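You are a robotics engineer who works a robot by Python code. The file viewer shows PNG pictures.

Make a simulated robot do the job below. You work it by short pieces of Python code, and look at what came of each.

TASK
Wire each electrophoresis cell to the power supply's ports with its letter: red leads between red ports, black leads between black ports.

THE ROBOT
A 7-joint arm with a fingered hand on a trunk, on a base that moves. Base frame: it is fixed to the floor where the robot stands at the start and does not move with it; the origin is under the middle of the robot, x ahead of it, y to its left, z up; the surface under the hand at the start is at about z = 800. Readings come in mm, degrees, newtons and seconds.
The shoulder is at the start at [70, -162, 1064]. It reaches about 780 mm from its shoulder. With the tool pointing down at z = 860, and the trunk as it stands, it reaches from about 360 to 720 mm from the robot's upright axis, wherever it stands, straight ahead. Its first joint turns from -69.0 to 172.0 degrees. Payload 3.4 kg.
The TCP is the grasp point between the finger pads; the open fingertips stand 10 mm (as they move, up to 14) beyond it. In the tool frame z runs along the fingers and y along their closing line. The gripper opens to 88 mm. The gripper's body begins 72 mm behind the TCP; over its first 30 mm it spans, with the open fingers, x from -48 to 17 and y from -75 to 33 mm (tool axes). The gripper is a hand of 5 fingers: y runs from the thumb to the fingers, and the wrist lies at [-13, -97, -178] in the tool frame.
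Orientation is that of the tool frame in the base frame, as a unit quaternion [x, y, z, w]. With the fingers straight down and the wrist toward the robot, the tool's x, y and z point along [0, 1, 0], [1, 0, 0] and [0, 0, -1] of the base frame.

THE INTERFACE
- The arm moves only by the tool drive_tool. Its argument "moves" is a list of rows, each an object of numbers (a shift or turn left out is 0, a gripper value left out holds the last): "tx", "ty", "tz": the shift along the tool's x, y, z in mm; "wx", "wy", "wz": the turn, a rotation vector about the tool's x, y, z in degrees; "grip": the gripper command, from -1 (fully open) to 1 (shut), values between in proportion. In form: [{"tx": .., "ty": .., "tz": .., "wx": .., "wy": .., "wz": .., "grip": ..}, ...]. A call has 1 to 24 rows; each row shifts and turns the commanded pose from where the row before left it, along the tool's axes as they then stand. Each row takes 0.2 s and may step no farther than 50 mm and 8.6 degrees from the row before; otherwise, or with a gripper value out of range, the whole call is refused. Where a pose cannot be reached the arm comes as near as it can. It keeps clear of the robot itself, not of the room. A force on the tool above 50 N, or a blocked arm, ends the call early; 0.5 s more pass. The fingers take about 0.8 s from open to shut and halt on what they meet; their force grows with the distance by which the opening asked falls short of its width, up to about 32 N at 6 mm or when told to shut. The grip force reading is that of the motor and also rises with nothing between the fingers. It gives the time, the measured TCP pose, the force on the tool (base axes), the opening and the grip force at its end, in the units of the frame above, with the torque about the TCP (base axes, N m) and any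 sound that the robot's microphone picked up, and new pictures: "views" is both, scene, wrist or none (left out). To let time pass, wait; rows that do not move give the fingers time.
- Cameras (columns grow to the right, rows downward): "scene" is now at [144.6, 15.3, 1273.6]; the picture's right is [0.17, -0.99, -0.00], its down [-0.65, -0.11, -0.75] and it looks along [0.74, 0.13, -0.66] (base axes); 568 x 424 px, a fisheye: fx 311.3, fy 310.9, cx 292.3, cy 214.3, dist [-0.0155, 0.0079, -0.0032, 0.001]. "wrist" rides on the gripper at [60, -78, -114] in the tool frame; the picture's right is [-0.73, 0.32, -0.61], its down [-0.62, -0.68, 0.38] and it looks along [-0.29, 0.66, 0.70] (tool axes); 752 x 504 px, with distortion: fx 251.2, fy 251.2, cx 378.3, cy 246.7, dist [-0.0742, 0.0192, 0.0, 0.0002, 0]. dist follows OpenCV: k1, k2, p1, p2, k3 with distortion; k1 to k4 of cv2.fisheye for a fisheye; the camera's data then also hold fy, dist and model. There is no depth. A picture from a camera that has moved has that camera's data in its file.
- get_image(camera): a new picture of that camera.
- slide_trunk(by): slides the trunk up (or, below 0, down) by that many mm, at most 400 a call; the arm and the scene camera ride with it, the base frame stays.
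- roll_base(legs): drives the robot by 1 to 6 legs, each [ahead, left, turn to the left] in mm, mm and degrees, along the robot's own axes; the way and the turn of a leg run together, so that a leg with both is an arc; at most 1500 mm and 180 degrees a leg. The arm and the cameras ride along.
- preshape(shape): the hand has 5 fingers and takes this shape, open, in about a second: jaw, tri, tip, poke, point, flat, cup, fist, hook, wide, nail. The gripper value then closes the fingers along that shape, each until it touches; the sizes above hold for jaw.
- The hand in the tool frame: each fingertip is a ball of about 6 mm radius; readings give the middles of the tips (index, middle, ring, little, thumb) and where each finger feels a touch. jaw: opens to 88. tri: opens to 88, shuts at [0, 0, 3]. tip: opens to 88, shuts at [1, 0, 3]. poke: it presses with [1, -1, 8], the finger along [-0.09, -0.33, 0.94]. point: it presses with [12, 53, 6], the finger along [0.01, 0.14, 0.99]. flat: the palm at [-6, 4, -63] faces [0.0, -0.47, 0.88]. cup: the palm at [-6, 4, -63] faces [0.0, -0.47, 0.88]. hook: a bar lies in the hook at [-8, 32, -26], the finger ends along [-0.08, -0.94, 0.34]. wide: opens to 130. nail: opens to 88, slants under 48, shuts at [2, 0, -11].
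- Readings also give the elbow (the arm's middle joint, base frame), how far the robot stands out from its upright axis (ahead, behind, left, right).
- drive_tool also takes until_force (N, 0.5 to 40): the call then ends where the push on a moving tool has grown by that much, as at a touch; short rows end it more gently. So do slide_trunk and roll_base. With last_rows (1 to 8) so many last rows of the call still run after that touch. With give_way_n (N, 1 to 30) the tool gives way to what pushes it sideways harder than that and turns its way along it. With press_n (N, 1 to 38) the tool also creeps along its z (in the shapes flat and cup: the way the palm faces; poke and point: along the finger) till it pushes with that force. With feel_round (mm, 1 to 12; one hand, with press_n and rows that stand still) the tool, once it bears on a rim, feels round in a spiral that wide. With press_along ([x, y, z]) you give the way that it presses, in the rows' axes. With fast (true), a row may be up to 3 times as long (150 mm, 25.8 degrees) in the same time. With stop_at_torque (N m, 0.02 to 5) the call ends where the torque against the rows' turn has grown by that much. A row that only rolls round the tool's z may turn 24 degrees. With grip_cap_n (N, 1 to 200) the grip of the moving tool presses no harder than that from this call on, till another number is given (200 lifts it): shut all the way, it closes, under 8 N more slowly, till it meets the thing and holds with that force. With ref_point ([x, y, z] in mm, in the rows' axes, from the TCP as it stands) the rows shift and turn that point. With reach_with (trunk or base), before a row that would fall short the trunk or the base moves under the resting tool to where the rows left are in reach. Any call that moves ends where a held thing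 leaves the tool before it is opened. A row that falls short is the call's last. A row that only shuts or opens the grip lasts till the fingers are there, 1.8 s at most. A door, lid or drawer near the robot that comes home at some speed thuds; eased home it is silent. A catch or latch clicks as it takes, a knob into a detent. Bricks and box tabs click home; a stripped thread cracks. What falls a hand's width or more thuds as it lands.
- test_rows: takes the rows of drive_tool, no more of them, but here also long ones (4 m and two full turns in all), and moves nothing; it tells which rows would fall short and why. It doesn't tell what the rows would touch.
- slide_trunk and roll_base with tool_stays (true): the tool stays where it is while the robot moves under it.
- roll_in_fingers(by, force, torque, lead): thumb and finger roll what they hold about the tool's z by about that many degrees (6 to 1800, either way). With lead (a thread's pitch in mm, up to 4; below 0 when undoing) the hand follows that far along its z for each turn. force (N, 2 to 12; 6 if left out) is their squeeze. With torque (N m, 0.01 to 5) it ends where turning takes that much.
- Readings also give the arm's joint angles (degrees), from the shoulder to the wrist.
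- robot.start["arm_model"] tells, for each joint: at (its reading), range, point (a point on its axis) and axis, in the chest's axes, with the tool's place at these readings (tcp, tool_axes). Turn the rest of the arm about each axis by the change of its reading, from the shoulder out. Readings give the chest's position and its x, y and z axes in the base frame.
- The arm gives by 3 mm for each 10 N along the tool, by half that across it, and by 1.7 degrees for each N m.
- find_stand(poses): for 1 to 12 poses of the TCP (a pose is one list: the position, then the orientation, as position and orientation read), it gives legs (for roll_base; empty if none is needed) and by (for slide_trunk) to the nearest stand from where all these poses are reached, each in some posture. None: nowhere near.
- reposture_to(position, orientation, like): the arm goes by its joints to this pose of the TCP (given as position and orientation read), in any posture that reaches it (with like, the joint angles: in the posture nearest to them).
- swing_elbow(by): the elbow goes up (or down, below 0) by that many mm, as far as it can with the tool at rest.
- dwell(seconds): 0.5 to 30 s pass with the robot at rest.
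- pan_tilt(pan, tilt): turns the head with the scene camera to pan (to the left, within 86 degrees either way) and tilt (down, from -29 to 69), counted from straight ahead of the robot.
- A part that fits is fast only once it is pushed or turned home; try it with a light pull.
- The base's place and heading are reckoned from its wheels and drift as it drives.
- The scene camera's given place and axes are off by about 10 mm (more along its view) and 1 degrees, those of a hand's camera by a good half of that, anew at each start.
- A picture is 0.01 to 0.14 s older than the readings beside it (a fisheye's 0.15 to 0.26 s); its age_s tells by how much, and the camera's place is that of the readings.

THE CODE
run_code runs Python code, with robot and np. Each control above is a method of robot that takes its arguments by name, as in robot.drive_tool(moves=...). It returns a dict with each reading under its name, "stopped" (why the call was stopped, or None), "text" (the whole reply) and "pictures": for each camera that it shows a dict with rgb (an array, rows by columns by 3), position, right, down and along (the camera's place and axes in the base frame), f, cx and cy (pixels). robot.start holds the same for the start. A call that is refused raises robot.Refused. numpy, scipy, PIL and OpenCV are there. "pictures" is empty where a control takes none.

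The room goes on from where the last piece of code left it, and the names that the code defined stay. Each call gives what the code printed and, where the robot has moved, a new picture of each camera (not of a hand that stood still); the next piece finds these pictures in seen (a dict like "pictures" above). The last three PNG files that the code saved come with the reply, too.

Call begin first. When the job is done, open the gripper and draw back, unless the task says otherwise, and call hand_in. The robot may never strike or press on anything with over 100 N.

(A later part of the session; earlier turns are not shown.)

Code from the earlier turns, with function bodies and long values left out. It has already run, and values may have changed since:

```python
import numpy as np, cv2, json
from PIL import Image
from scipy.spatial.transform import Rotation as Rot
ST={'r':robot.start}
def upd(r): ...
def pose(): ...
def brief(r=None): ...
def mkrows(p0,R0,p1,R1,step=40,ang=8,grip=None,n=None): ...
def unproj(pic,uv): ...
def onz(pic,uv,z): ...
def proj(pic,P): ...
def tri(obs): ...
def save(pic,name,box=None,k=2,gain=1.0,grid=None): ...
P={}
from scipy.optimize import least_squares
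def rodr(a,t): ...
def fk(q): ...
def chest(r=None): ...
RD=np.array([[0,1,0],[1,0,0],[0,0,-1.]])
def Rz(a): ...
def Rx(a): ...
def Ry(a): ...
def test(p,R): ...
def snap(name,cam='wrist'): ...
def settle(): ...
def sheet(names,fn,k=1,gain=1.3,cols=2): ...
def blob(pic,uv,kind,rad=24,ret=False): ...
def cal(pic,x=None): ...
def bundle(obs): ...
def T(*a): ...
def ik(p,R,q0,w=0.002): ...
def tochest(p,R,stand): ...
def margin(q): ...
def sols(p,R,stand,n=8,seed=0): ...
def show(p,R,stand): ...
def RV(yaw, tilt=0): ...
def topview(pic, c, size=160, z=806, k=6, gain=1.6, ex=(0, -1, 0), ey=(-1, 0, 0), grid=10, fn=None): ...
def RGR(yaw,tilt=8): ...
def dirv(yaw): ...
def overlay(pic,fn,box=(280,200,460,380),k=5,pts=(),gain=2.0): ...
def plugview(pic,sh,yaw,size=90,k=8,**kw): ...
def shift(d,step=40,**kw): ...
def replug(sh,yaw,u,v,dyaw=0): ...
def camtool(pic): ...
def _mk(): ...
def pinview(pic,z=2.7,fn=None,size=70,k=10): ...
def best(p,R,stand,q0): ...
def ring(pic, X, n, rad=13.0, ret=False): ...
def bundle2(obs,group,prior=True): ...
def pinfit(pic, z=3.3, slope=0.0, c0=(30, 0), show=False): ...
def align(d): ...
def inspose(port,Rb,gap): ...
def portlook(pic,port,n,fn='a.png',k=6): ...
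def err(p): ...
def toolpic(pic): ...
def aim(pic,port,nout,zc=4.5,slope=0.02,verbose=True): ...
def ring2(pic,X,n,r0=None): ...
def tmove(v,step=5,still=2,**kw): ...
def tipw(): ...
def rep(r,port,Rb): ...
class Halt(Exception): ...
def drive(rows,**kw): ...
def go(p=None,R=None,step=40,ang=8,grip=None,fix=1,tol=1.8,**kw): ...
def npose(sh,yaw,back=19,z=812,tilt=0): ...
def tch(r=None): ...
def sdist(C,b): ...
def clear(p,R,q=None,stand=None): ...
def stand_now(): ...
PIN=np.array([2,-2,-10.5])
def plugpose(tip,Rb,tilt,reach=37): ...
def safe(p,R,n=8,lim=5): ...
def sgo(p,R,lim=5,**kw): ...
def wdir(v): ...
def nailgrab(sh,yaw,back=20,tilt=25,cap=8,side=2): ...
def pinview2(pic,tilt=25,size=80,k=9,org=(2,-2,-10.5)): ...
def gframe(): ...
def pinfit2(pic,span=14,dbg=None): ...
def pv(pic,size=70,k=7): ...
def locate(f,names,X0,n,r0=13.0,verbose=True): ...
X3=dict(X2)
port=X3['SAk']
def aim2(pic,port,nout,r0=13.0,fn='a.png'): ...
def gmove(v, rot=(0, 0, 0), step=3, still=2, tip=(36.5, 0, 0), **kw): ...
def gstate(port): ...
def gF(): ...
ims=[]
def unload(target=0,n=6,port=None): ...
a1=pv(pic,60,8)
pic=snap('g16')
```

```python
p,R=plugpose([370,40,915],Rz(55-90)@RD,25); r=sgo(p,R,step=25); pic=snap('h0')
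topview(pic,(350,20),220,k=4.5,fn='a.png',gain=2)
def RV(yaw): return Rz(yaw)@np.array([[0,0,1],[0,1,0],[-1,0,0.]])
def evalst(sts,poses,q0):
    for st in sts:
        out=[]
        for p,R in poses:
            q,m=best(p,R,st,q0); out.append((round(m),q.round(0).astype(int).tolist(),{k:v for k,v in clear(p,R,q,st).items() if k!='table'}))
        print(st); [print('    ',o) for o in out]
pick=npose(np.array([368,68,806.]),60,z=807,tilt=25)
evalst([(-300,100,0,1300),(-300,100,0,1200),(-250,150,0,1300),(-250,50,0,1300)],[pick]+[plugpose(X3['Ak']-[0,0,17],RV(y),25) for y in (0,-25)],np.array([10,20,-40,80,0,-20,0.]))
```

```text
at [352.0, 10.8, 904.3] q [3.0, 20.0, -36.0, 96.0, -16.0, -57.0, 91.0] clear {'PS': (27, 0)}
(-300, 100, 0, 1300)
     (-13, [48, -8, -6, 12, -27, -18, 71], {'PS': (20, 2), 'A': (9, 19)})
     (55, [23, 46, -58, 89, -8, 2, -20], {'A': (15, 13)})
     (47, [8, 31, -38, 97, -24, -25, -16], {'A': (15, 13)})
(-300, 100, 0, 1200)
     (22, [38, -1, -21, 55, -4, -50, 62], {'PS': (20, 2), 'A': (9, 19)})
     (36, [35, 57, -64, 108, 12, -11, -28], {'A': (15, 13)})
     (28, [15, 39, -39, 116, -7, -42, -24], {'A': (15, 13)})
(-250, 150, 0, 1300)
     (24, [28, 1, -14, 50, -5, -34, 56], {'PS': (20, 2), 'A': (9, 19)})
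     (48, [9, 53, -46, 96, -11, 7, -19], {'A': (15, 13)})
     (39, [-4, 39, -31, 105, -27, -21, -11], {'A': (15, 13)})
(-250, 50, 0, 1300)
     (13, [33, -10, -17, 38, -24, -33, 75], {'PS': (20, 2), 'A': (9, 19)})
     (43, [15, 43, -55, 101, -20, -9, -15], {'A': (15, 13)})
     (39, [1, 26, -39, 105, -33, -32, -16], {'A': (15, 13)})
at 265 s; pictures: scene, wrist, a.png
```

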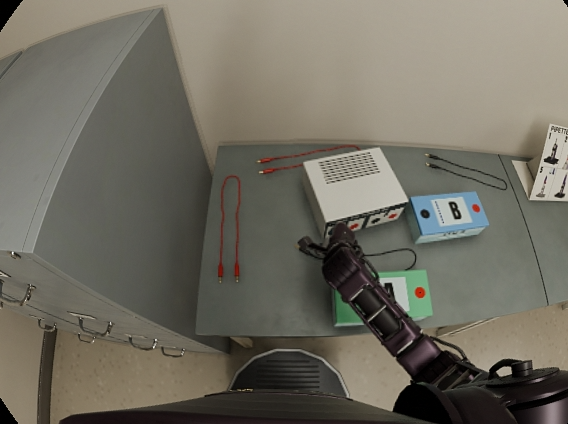

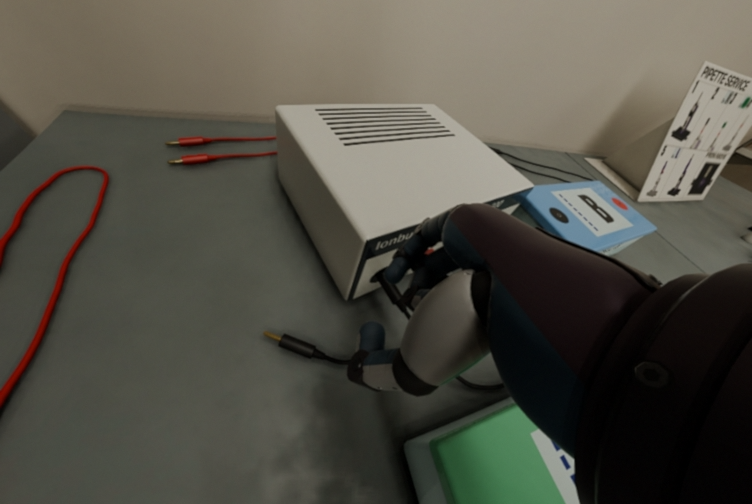

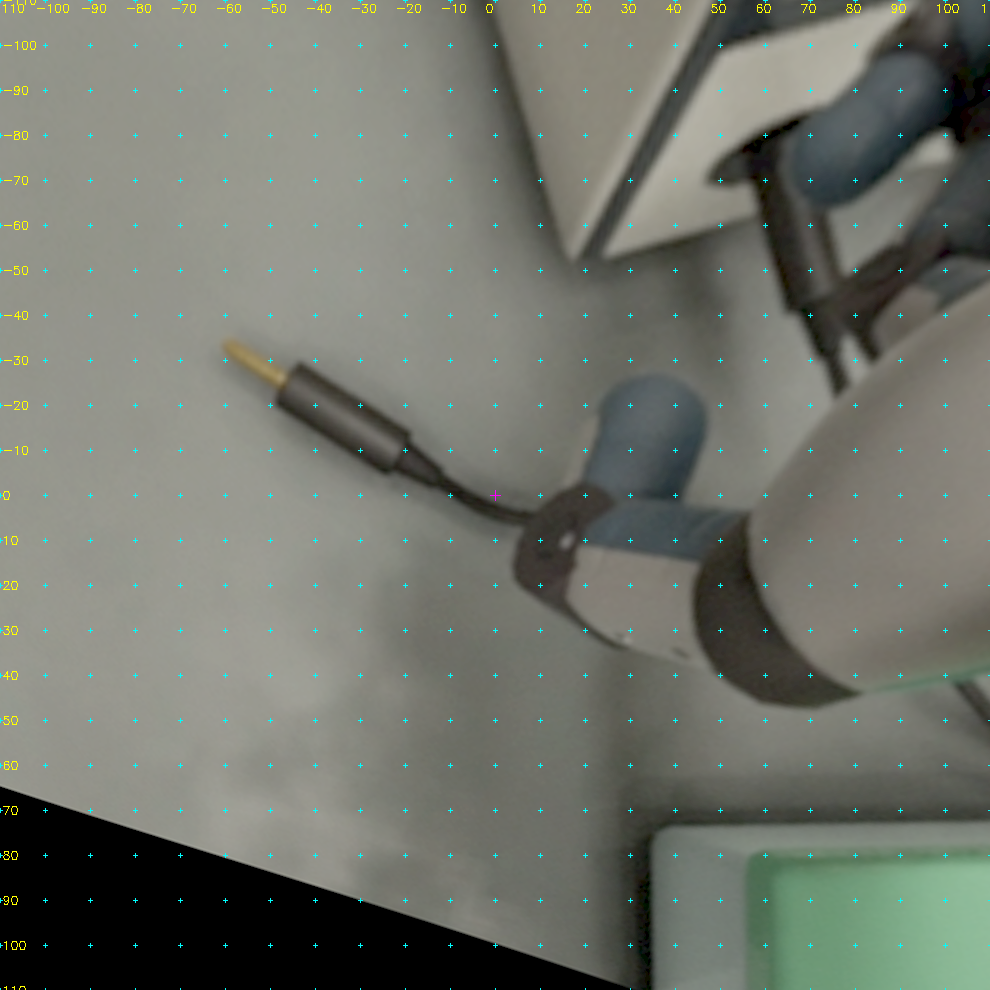

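```python
sh=np.array([374.5,66,806.2]); yaw=59
r=shift([0,40,130],step=30); r=settle()
r=upd(robot.roll_base(legs=[[-150,50,0]])); brief(); print(r['robot x, y, heading'])
r=upd(robot.slide_trunk(by=-95)); brief(); print(r['chest position'],r['joint angles'],r['elbow'])
def pinchpose(pt,Rb,tilt=25): 
    R=Rb@Ry(tilt); return np.array(pt,float)-R@PIN,R
def path(ps,**kw):
    for p,R in ps: r=sgo(p,R,**kw)
    return r
def simpath(ps,q=None,st=None,n=6):
    st=st or stand_now(); q=np.array(ST['r']['joint angles']) if q is None else q; p0,R0=pose()
    for p,R in ps:
        rv=Rot.from_matrix(R0.T@R).as_rotvec(); worst={};mm=99
        for t in np.linspace(0,1,n+1)[1:]:
            pp,RR=p0+t*(p-p0),R0@Rot.from_rotvec(rv*t).as_matrix(); q,e=ik(*tochest(pp,RR,st),q,w=0.02); mm=min(mm,margin(q) if e<2 else -e)
            for k,v in clear(pp,RR,q,st).items():
                if k not in worst or v<worst[k]: worst[k]=v
        print('  ',p,q.round(0).astype(int).tolist(),'margin',round(mm),worst); p0,R0=p,R
ps=[pinchpose([280,40,985],Rz(59-90)@RD),pinchpose([240,-30,975],RV(0))]
simpath(ps)
```

```text
t 268.9 pos [200.9, 101.3, 1034.7] q [0.866, 0.451, 0.192, -0.097] F [0.5, 0.2, -0.2] T [-0.01, -0.02, 0.0] w 27.4 gf 0.0 stop None
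[-249.2, 151.3, -0.5]
t 270.6 pos [202.2, 101.4, 941.4] q [0.866, 0.451, 0.192, -0.098] F [0.2, -0.1, 0.2] T [-0.01, -0.03, 0.02] w 27.4 gf 0.1 stop None
[-249.4, 150.0, 1300.4] [1.6, 3.1, -24.2, 119.3, -17.6, -81.0, 65.2] [-144.0, -15.2, 990.1]
   [283.1  41.2 974.6] [14, -5, -2, 109, -6, -80, 39] margin 1 {}
   [250.4 -28.  972.4] [24, 62, -58, 108, 3, -3, -21] margin 11 {}
at 271 s; pictures: scene, wrist
```

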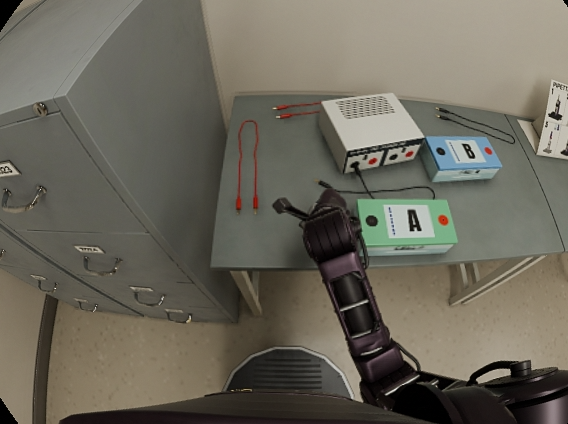

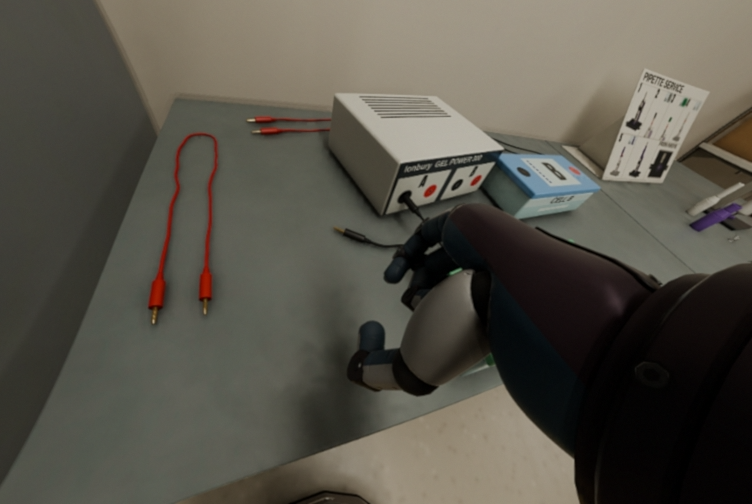

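```python
UP=np.array([0,0,1.])
r=sgo(*pinchpose([280,40,970],Rz(45-90)@RD@Ry(20)),step=25)
r=sgo(*pinchpose([250,-20,985],RV(0)),step=25,ang=6); snap('h1')
r=sgo(*pinchpose([220,-42,950],RV(0)),step=25); snap('h2')
r=sgo(*pinchpose([170,-10,950],RV(-10)),step=25); snap('h3')
sheet(['h1','h2','h3'],'a.png')
```

```text
at [287.1, 43.4, 960.7] q [7.0, 12.0, -17.0, 110.0, -7.0, -61.0, 84.0] clear {}
at [258.7, -18.9, 983.0] q [35.0, 63.0, -69.0, 109.0, -30.0, -7.0, 15.0] clear {}
at [231.4, -41.0, 946.8] q [12.0, 60.0, -48.0, 106.0, -38.0, 1.0, 14.0] clear {}
at [180.3, -9.2, 948.1] q [8.0, 60.0, -56.0, 121.0, -40.0, -24.0, 13.0] clear {}
at 284 s; pictures: scene, wrist, a.png
```

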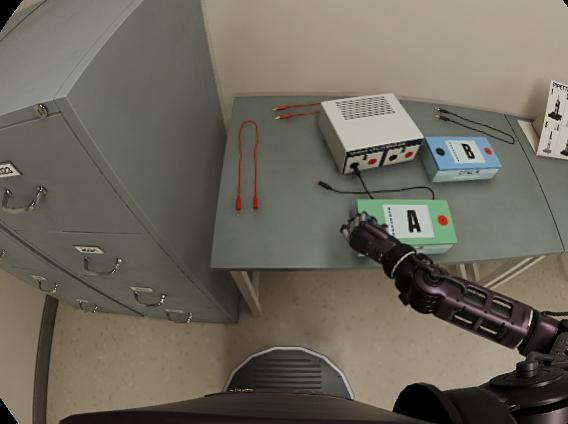

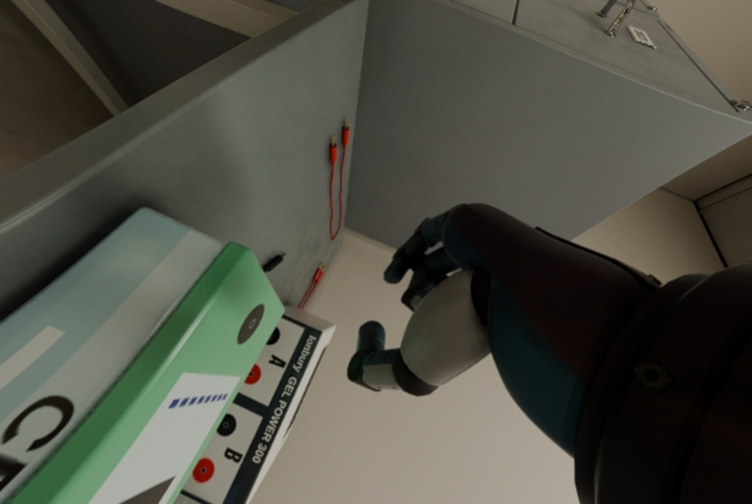

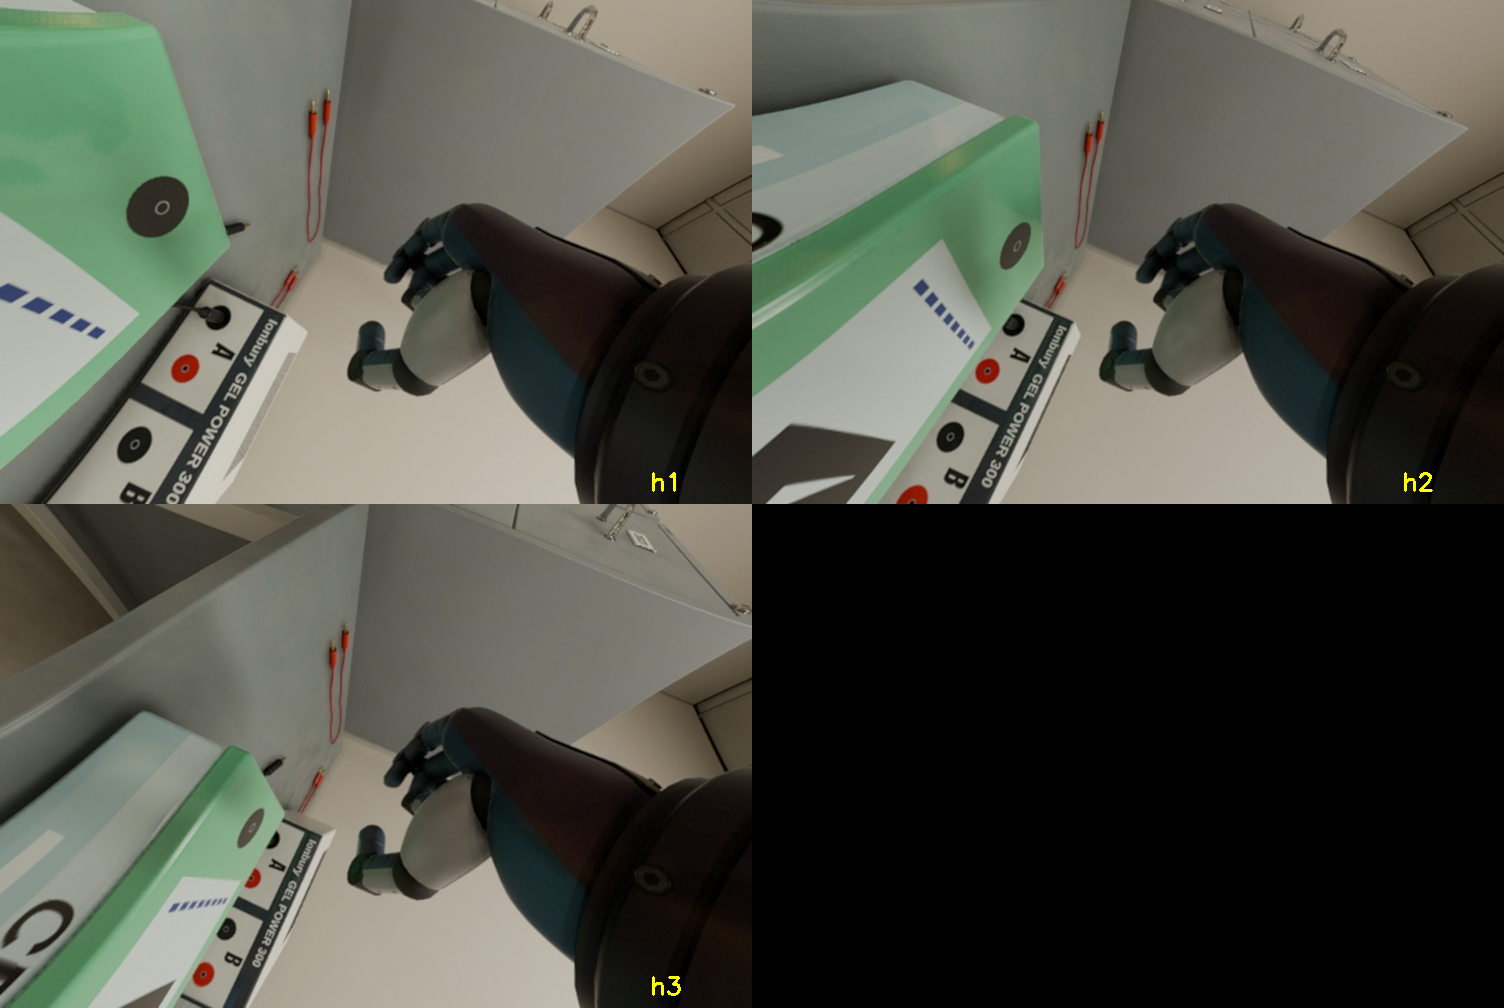

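```python
X0=tri([(cal(P['h1']),(162,207)),(cal(P['h2']),(265,246)),(cal(P['h3']),(252,323))]); print(X0)
X4={'Ak':locate('Ak',['h1','h2','h3'],X0[0],UP,14.2)}
r=sgo(*pinchpose([250,-10,985],RV(0)),step=25)
r=sgo(*pinchpose([280,40,970],Rz(45-90)@RD@Ry(20)),step=25,ang=6)
r=sgo(*npose(sh,yaw,back=20,z=900,tilt=25),step=25)
r=drive([{'grip':0.5}]); 
r=sgo(*npose(sh,yaw,back=20,z=828,tilt=25),step=15); tch()
pic=snap('h4'); save(np.hstack([overlay(pic,None,k=4),plugview(pic,sh,yaw)]),'a.png',k=1)
```

```text
(array([220.1, -40.7, 876.7]), [1.0, 1.2, 0.6])
Ak [220.  -41.1 876.3] d [-0.2 -0.3 -0.3] [0.8, 1.0, 0.5]
at [259.7, -8.9, 981.7] q [34.0, 61.0, -68.0, 109.0, -22.0, -9.0, 6.0] clear {}
at [286.5, 42.6, 960.5] q [7.0, 13.0, -18.0, 110.0, -7.0, -61.0, 84.0] clear {}
at [366.1, 52.6, 889.0] q [29.0, 12.0, -28.0, 74.0, 3.0, -56.0, 67.0] clear {'PS': (22, 1)}
at [366.4, 50.7, 816.9] q [30.0, 8.0, -28.0, 55.0, -1.0, -40.0, 68.0] clear {'PS': (14, 2), 'A': (17, 16)}
  z 816.9 w 22.3 gf 0.0 F [0.41, 0.2, -0.19] idx [2.0, 17.3, -10.6] None th [1.3, -17.8, -11.2] None others
at 298 s; pictures: scene, wrist, a.png
```

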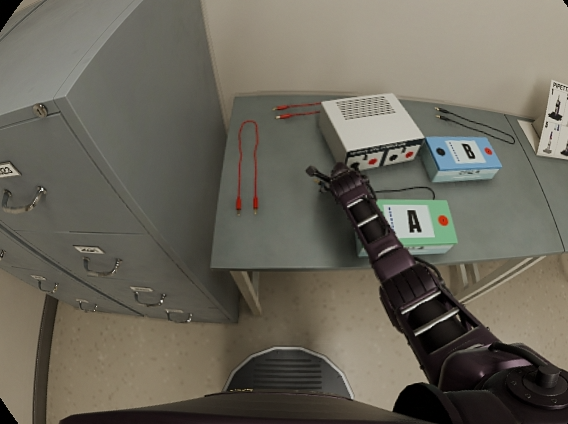

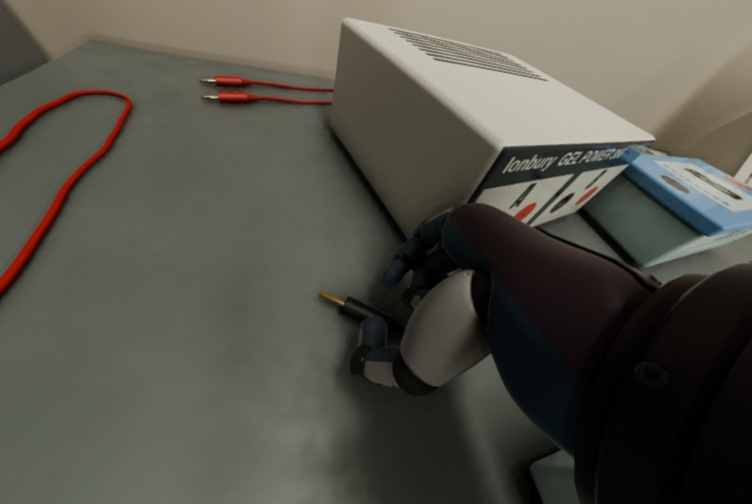

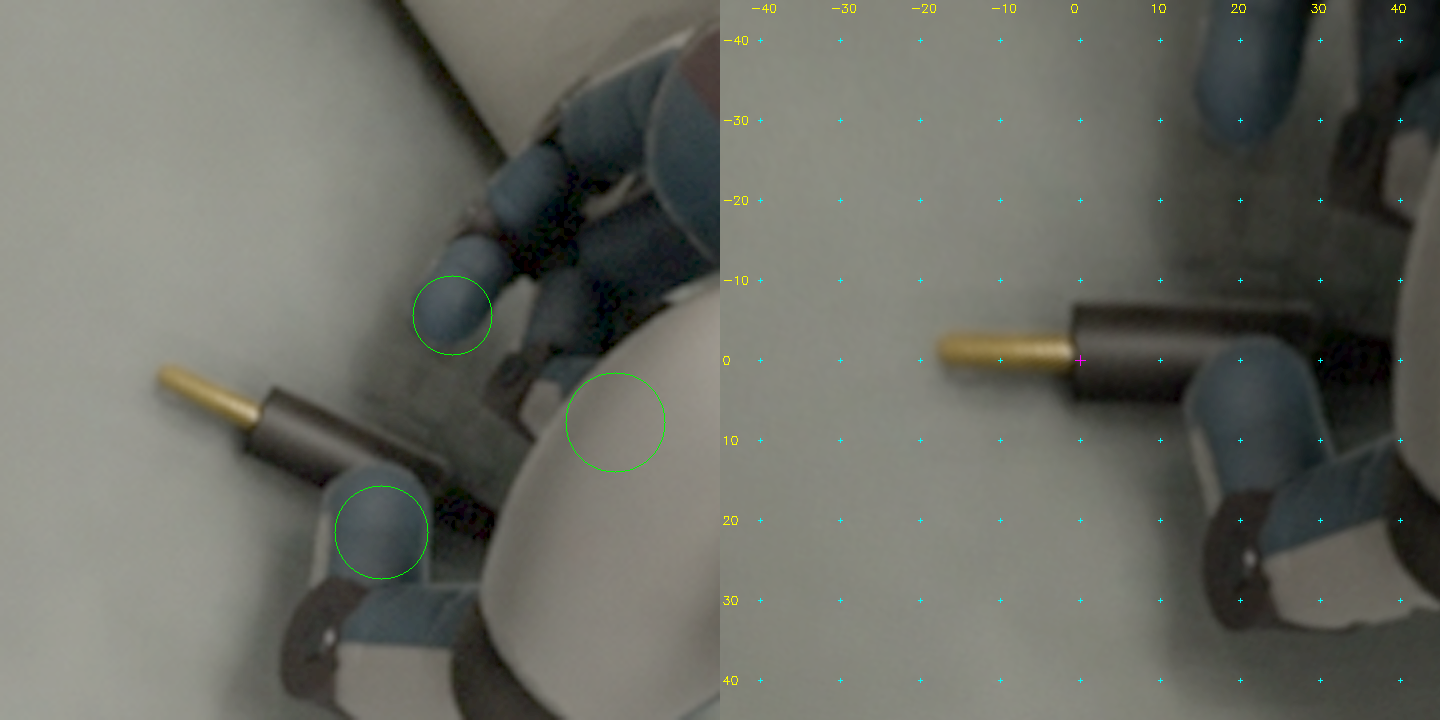

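```python
def firm():
    r=drive([{'grip':1},{},{},{}],grip_cap_n=10); tch()
    if r['gripper_force']<6.5: r=drive([{'grip':1},{},{},{}],grip_cap_n=20); tch()
sh,yaw=replug(sh,yaw,-0.8,-1.2)
nailgrab(sh,yaw,back=21); firm(); pic=snap('h5'); pinfit2(pic)
save(np.hstack([pv(P['g0'],80,9),pv(pic,80,9)]),'a.png',k=1)
```

```text
z 804.5 w 22.3 gf 0.1 F [0.22, -0.14, -0.17] idx [2.0, 17.3, -10.6] None th [1.3, -17.8, -11.2] None others 
  [stop] stopped in row 8: the force on the tool changed by as much as was asked; the commanded pose now lies on the row's line, as far along as the tool got
  z 796.4 w 22.6 gf 0.1 F [-0.9, -0.5, -0.3] idx [2.8, 17.7, -10.4] None th [2.6, -17.5, -11.3] None others 
  z 796.1 w 22.9 gf 0.0 F [0.29, -0.1, 1.84] idx [2.8, 17.7, -10.4] [-1.7, 12.8, -5.2] th [2.3, -16.5, -12.3] [-1.8, -17.9, -4.9] others 
  z 795.5 w 8.3 gf 3.2 F [-0.2, 0.25, 2.29] idx [2.9, 7.3, -11.7] [2.1, 5.8, -9.3] th [2.0, -12.6, -11.8] [0.7, -7.6, -10.1] others 
  z 804.5 w 7.3 gf 3.4 F [-0.2, -0.04, -0.34] idx [2.7, 8.6, -10.0] [3.4, 3.8, -9.0] th [2.0, -12.6, -11.8] [2.4, -7.9, -11.0] others 
  z 804.5 w 6.6 gf 4.7 F [0.01, 0.1, -0.09] idx [2.7, 8.6, -10.0] [3.4, 4.0, -9.8] th [1.7, -11.6, -12.2] [1.7, -8.4, -11.7] others 
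  z 804.5 w 6.1 gf 8.9 F [-0.24, -0.03, 0.05] idx [2.7, 8.6, -10.0] [1.7, 3.8, -10.1] th [1.7, -11.6, -12.2] [2.0, -6.5, -10.6] others 
  pin base [19.2 -1.2] tip [35.6 -1.5] ang -1.0 wid 4.1
at 307 s; pictures: scene, wrist, a.png
```

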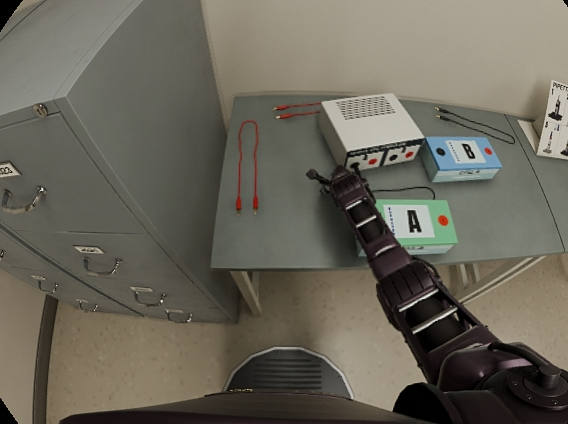

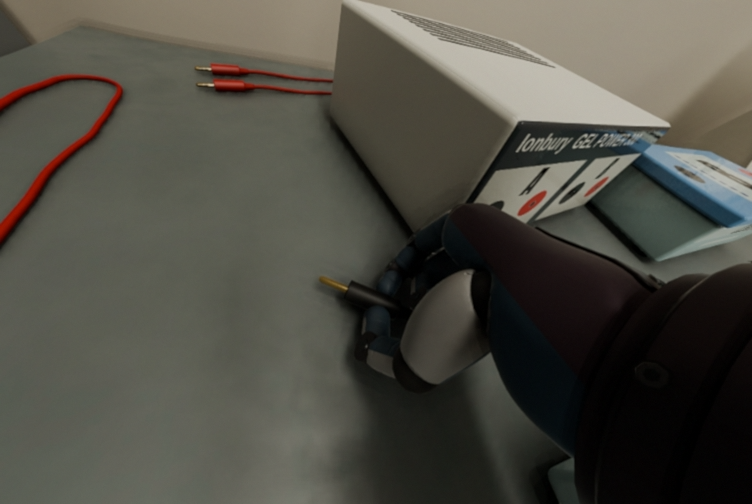

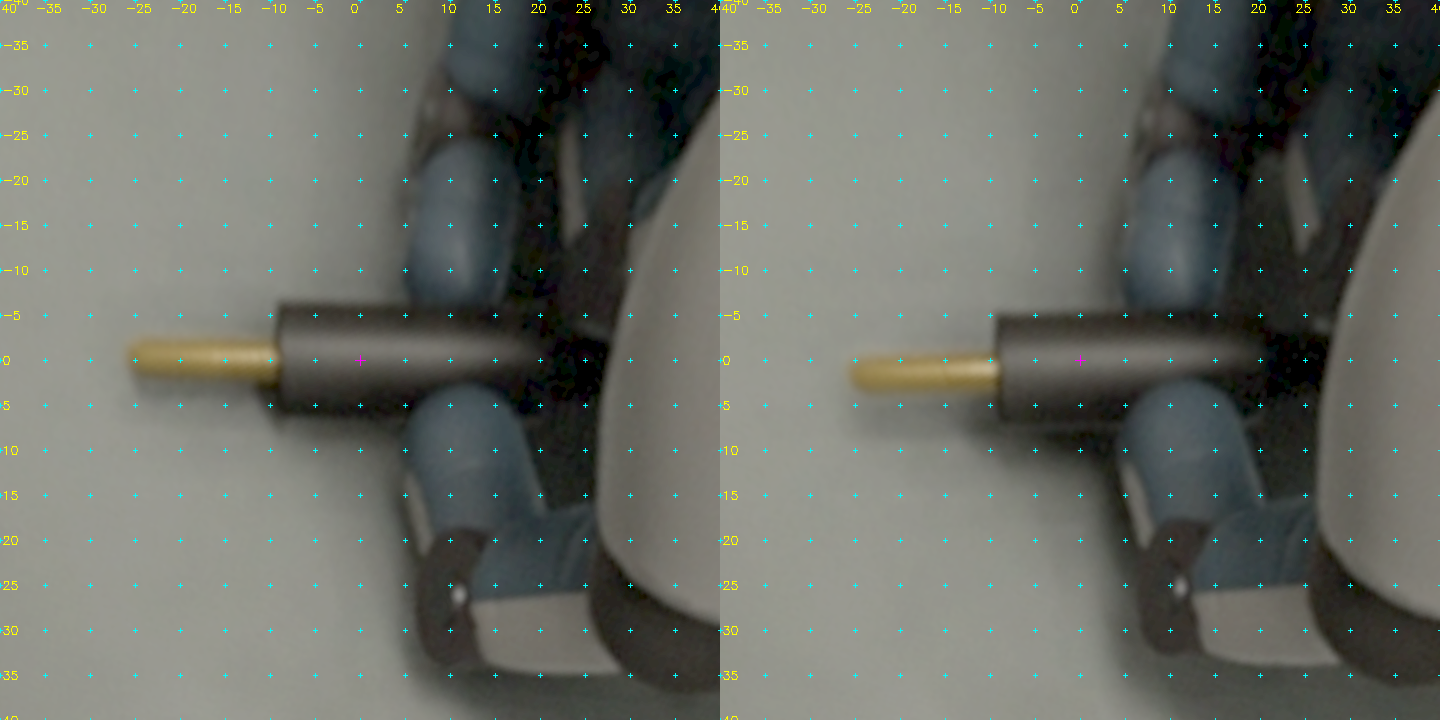

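```python
ims=[]
def stage(p,R,name,step=10,ang=4,lim=5):
    r=sgo(p,R,step=step,ang=ang,fix=0,lim=lim); tch(); pic=snap(name); pinfit2(pic); ims.append(pv(pic))
    if np.linalg.norm(r['mean force'])>2.5: raise Halt('cord pulls')
stage(*pinchpose([355,45,890],Rz(59-90)@RD),'h6')
stage(*pinchpose([300,20,950],Rz(45-90)@RD@Ry(-20)),'h7')
save(np.hstack(ims),'a.png',k=1)
```

```text
at [360.1, 47.9, 880.1] q [27.0, 11.0, -26.0, 75.0, 1.0, -55.0, 66.0] clear {'PS': (12, 2), 'A': (14, 16)}
  z 880.1 w 6.0 gf 9.0 F [-0.27, -0.17, 0.23] idx [2.7, 8.6, -10.0] [2.5, 3.4, -10.1] th [1.7, -11.6, -12.2] [2.2, -6.9, -10.7] others 
  pin base [19.2 -0.7] tip [36.  -0.8] ang -0.1 wid 4.2
at [298.0, 17.5, 938.4] q [88.0, 25.0, -125.0, 93.0, 48.0, -72.0, 134.0] clear {'PS': (23, 1)}
  z 938.4 w 4.9 gf 8.9 F [-0.17, 0.24, -0.2] idx [2.7, 6.7, -9.8] [3.5, 3.6, -10.3] th [2.4, -11.3, -11.8] [2.9, -7.4, -11.2] others 
  pin base [20.4  0.9] tip [38.   2.6] ang 5.5 wid 4.6
at 313 s; pictures: scene, wrist, a.png
```

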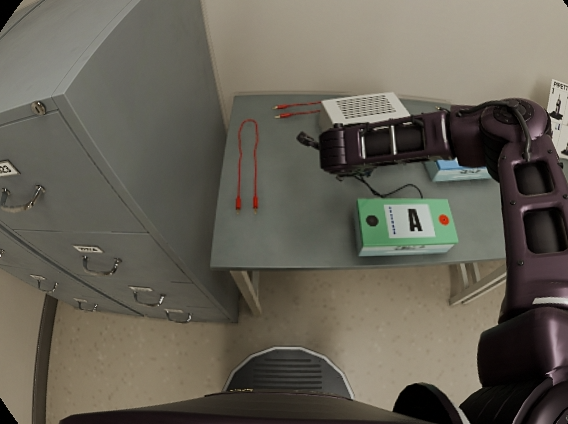

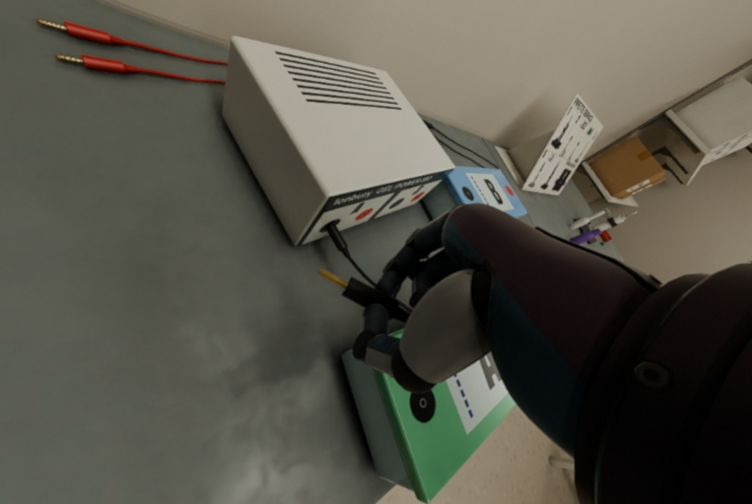

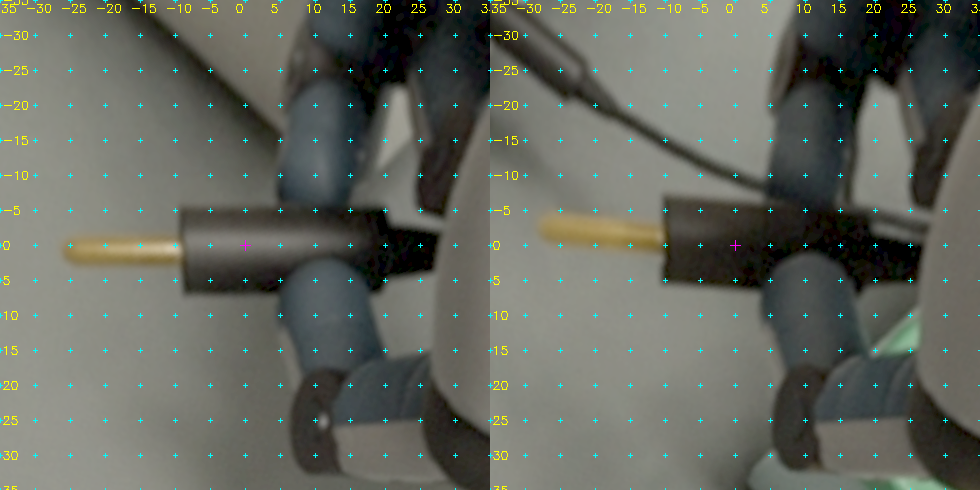

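```python
ims=[]
p0,R0=pose(); p1,R1=pinchpose([235,-35,965],RV(0))
Rm=R0@Rot.from_rotvec(Rot.from_matrix(R0.T@R1).as_rotvec()*0.5).as_matrix()
simpath([((p0+p1)/2+[0,0,10],Rm),(p1,R1)])
stage((p0+p1)/2+[0,0,10],Rm,'h8')
stage(p1,R1,'h9')
save(np.hstack(ims),'a.png',k=1)
```

```text
[271.7  -7.8 960.4] [91, 30, -146, 114, -7, -79, 110] margin 1 {}
   [245.4 -33.  962.4] [88, 54, -146, 107, -74, -40, 80] margin 1 {}
at [272.7, -7.7, 959.3] q [88.0, 33.0, -142.0, 114.0, -8.0, -78.0, 106.0] clear {}
  z 959.3 w 5.0 gf 8.9 F [0.01, 0.1, -0.43] idx [2.7, 6.7, -9.8] [2.7, 3.8, -9.9] th [1.8, -10.6, -12.6] [2.1, -7.5, -9.9] others 
  pin base [19.8  0.2] tip [37.4  1.4] ang 4.0 wid 4.1
at [245.2, -34.2, 964.1] q [80.0, 60.0, -133.0, 108.0, -76.0, -32.0, 76.0] clear {}
  z 964.1 w 5.2 gf 8.3 F [-0.2, 0.0, -0.64] idx [2.7, 6.7, -9.8] [3.0, 4.1, -9.5] th [3.1, -11.8, -12.3] [3.3, -7.7, -10.3] others 
  pin base [20.6  2. ] tip [38.   5.4] ang 11.2 wid 4.0
at 321 s; pictures: scene, wrist, a.png
```

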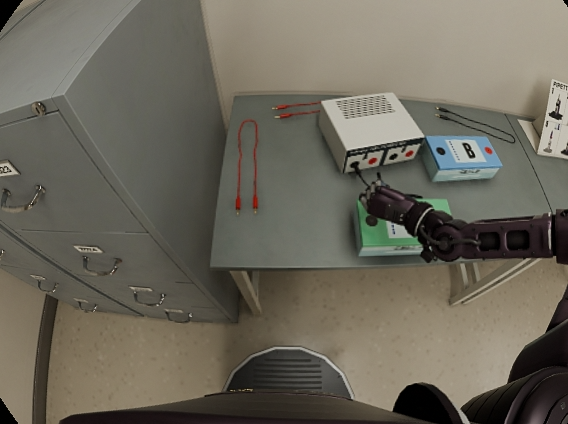

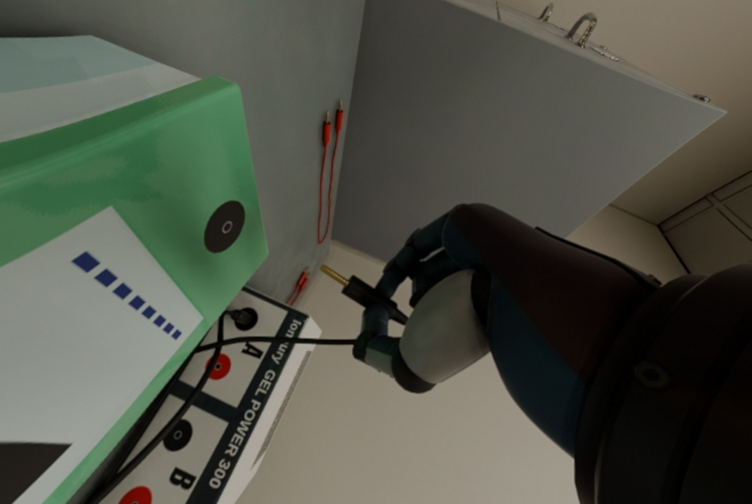

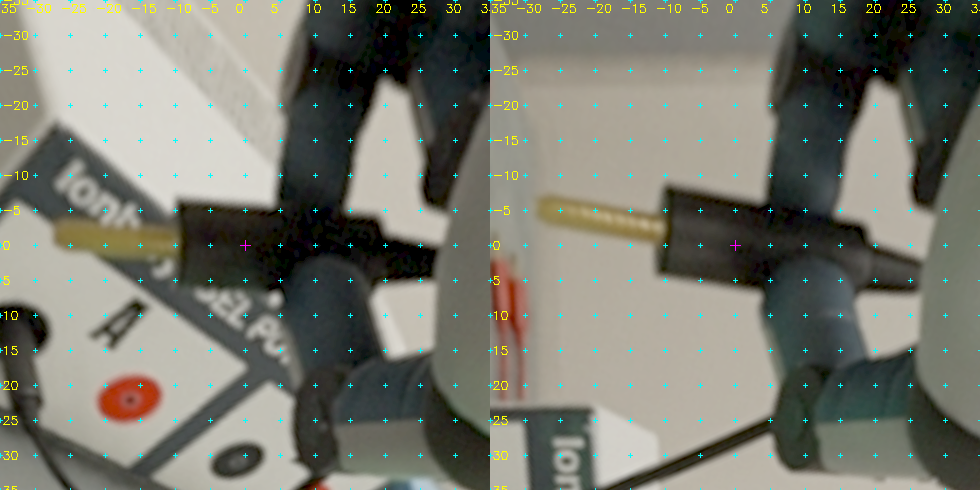

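```python
def plug3d(pic,psi0=None,th0=0,ths=12,verbose=True):
    o,M=gframe(); c=cal(toolpic(pic)); cg=M.T@(c['position']-o); a,b=pinfit2(pic)
    f=np.array(pic['st']['fingertips']); dv=M.T@(f[0]-f[4])
    if psi0 is None: psi0=-np.degrees(np.arctan2(dv[0]-1.2,dv[1]))
    def pts(x):
        th,ps,s,y0,z0=x; d=np.array([np.cos(np.radians(th))*np.cos(np.radians(ps)),np.cos(np.radians(th))*np.sin(np.radians(ps)),-np.sin(np.radians(th))])
        q=np.array([0,y0,z0]); return q+s*d,q+(s+16.7)*d,d,q
    flat=lambda q:(cg+(q-cg)*(-cg[2])/(q[2]-cg[2]))[:2]
    def res(x):
        A,B,d,q=pts(x); return np.r_[(flat(A)-a)/0.25,(flat(B)-b)/0.25,(x[1]-psi0)/2.5,x[4]/0.5,(x[0]-th0)/ths]
    x=least_squares(res,[0,0,19.5,0,0]).x; A,B,d,q=pts(x)
    if verbose: print('  plug pitch %.1f yaw %.1f (fingers %.1f) shoulder %.1f'%(x[0],x[1],psi0,x[2]),'tip',B,'pinch',q)
    return B,d,q
def holeG(pic,port,nout,r0):
    p,R=pic['tool']; tp=toolpic(pic); c=cal(tp); o,M=gframe()
    Xt=R.T@(port-p); nt=R.T@nout
    uv,rad,e=ring2(tp,Xt,nt,r0); ray=unproj(c,uv)[0]; H=c['position']+ray*((Xt-c['position'])@ray)
    H=M.T@(H-o); print('  hole',H,'by pose',M.T@(Xt-o),'rad %.2f e %.2f'%(rad,e),'axis',(M.T@-nt).round(3).tolist()); return H,M.T@-nt
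def look(pic,pts,fn='a.png',k=9):
    o,M=gframe(); c=cal(toolpic(pic)); uv=np.array([proj(c,o+M@q) for q in pts]); x0,y0=int(uv[:,0].mean()-45),int(uv[:,1].mean()-38)
    im=cv2.resize(pic['rgb'][y0:y0+80,x0:x0+110],None,fx=k,fy=k,interpolation=cv2.INTER_CUBIC); im=np.ascontiguousarray((255*(im/255.)**(1/1.8)).astype(np.uint8))
    for q,col in zip(uv,((0,255,0),(255,0,255),(0,255,255))): cv2.drawMarker(im,(int((q[0]-x0+.5)*k),int((q[1]-y0+.5)*k)),col,cv2.MARKER_CROSS,12,1)
    if fn: Image.fromarray(im).save(fn)
    return im
for n in ('g2','g5','g6','h6','h7','h8'): plug3d(P[n])
port=X4['Ak']; B,d,q=plug3d(P['h9']); H,ax=holeG(P['h9'],port,UP,14.2)
v=H-12*ax-B; print(v)
r=gmove([0,v[1],v[2]],step=6); r=gmove([v[0],0,0],step=6); tch(); pic=snap('h10'); B,d,q=plug3d(pic); H,ax=holeG(pic,port,UP,14.2); print(H-B); look(pic,[H,B]); print(clear(*pose()))
```

```text
pin base [19.2 -0.7] tip [35.7 -0.7] ang -0.2 wid 4.0
  plug pitch 0.2 yaw -0.8 (fingers -3.0) shoulder 19.1 tip [35.8 -0.9 -0.1] pinch [ 0.  -0.3  0.1]
  pin base [19.5 -0.4] tip [36.4 -0.4] ang 0.2 wid 4.2
  plug pitch 2.9 yaw -1.7 (fingers -3.0) shoulder 19.4 tip [36.  -1.4 -1.8] pinch [ 0.  -0.3  0. ]
  pin base [19.6 -2. ] tip [36.9 -3. ] ang -3.3 wid 4.2
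  plug pitch 3.1 yaw -4.4 (fingers -2.0) shoulder 19.7 tip [36.2 -4.  -2.1] pinch [ 0.  -1.2 -0.1]
  pin base [19.2 -0.7] tip [36.  -0.8] ang -0.1 wid 4.2
  plug pitch 1.2 yaw -1.0 (fingers -1.8) shoulder 19.2 tip [35.9 -1.2 -0.7] pinch [ 0.  -0.6  0. ]
  pin base [20.4  0.9] tip [38.   2.6] ang 5.5 wid 4.6
  plug pitch 8.4 yaw 0.6 (fingers 0.3) shoulder 20.3 tip [36.6 -0.6 -5.4] pinch [ 0. -1. -0.]
  pin base [19.8  0.2] tip [37.4  1.4] ang 4.0 wid 4.1
  plug pitch 9.9 yaw -1.7 (fingers -2.6) shoulder 19.8 tip [35.9 -2.2 -6.2] pinch [ 0.  -1.1  0. ]
  pin base [20.6  2. ] tip [38.   5.4] ang 11.2 wid 4.0
  plug pitch 11.3 yaw 4.2 (fingers 1.6) shoulder 20.5 tip [36.4  1.  -7.2] pinch [ 0.  -1.7  0.1]
  hole [ 88.1  -4.4 -13.4] by pose [ 90.5  -5.8 -14.3] rad 14.14 e 0.08 axis [1.0, -0.009, 0.006]
[39.7 -5.3 -6.2]
  z 924.7 w 5.4 gf 8.7 F [-0.17, -0.3, 0.42] idx [2.7, 6.7, -9.8] [2.2, 4.0, -8.7] th [1.6, -11.1, -12.1] [1.9, -6.9, -9.6] others 
  pin base [19.7  0.4] tip [37.   1.7] ang 4.5 wid 4.7
  plug pitch 8.4 yaw -0.7 (fingers -2.5) shoulder 19.5 tip [35.8 -1.4 -5.3] pinch [ 0.  -0.9  0.1]
  hole [48.2  0.8 -8.3] by pose [50.9  0.2 -8.9] rad 14.11 e 0.08 axis [1.0, 0.002, -0.004]
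[12.4  2.2 -3. ]
{}
at 324 s; pictures: scene, wrist, a.png
```

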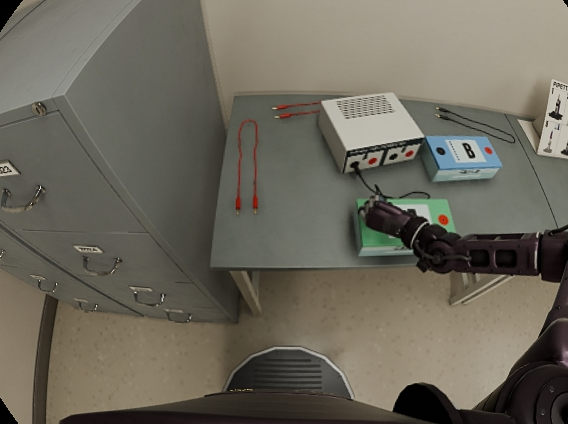

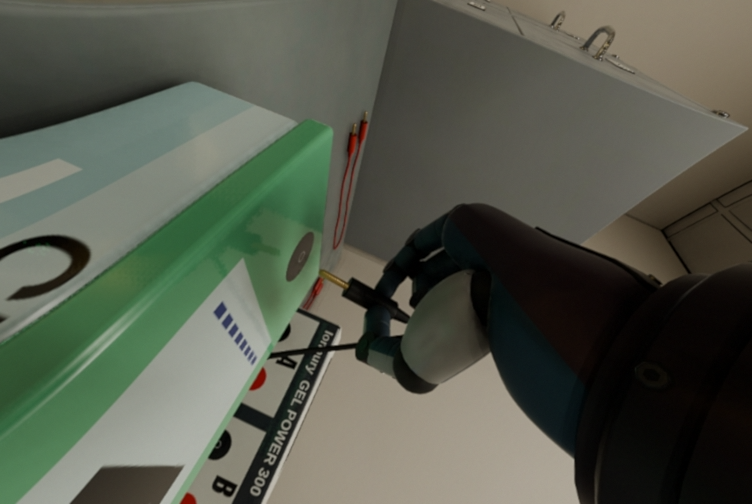

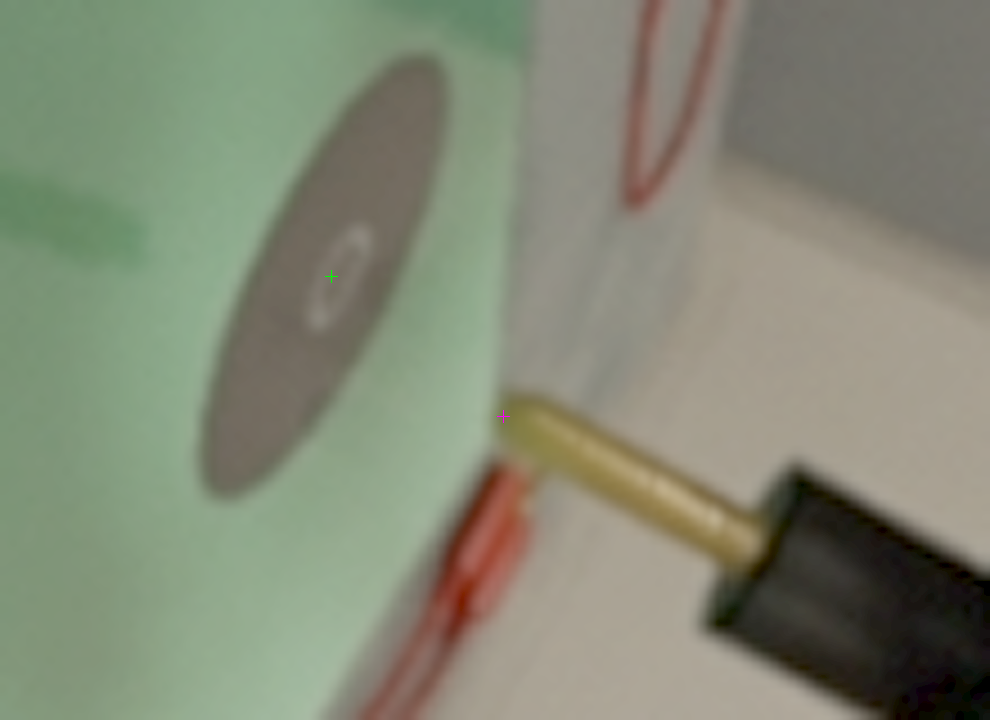

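```python
r=gmove([8,2.0,-3.3],step=2); tch(); pic=snap('h11'); B,d,q=plug3d(pic); H,ax=holeG(pic,port,UP,14.2); print(H-B); look(pic,[H,B,B+ax*((H-B)@ax)])
```

```text
z 916.5 w 5.3 gf 9.1 F [-0.27, -0.18, -0.04] idx [2.7, 6.7, -9.8] [2.0, 4.1, -9.2] th [1.6, -11.1, -12.1] [1.5, -7.7, -9.8] others 
  pin base [19.8  0.4] tip [35.8  2.7] ang 8.4 wid 4.1
  plug pitch 1.4 yaw 5.6 (fingers -2.5) shoulder 19.5 tip [36.   2.1 -0.7] pinch [ 0.  -1.5  0.2]
  hole [40.  -1.7 -5. ] by pose [42.7 -2.2 -5.4] rad 14.21 e 0.08 axis [1.0, 0.002, -0.004]
[ 3.9 -3.7 -4.3]
at 326 s; pictures: scene, wrist, a.png
```

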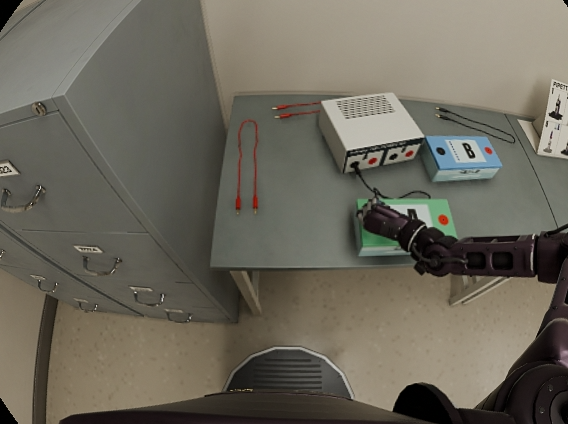

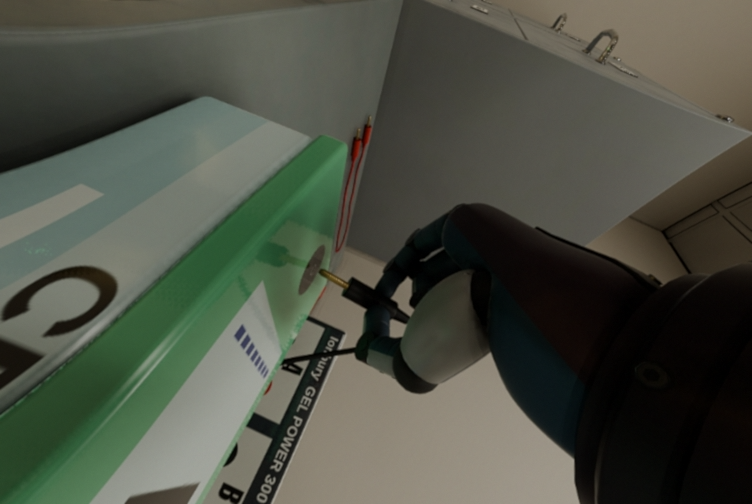

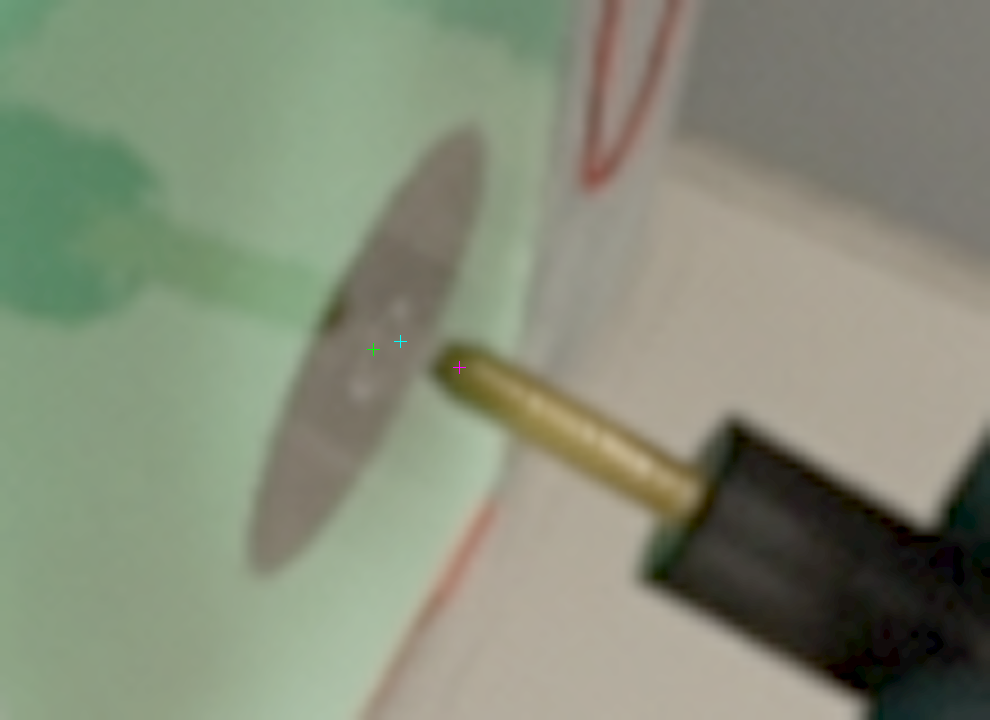

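```python
r=gmove([0,-1.2,-0.1]); r=gmove([8,0,0],step=1,still=0,until_force=2); r=drive([{},{},{}]); gstate(port); pic=snap('h12'); H,ax=holeG(pic,port,UP,14.2)
save(np.hstack([look(pic,[H,np.array([20,0,-3.])],None,k=8),pv(pic,80,8)]),'a.png',k=1)
```

```text
[stop] stopped in row 8: the force on the tool changed by as much as was asked; the commanded pose now lies on the row's line, as far along as the tool got
  depth(pose) 0.2 F(along,across,down) [-0.5 -1.  -0.2] gf 8.8 w 5.9 [[1.9, 2.6, -9.2], [2.4, -8.2, -10.5]] []
  hole [33.6 -0.7 -4.6] by pose [36.3 -1.1 -4.9] rad 14.31 e 0.09 axis [1.0, -0.0, -0.004]
at 330 s; pictures: scene, wrist, a.png
```

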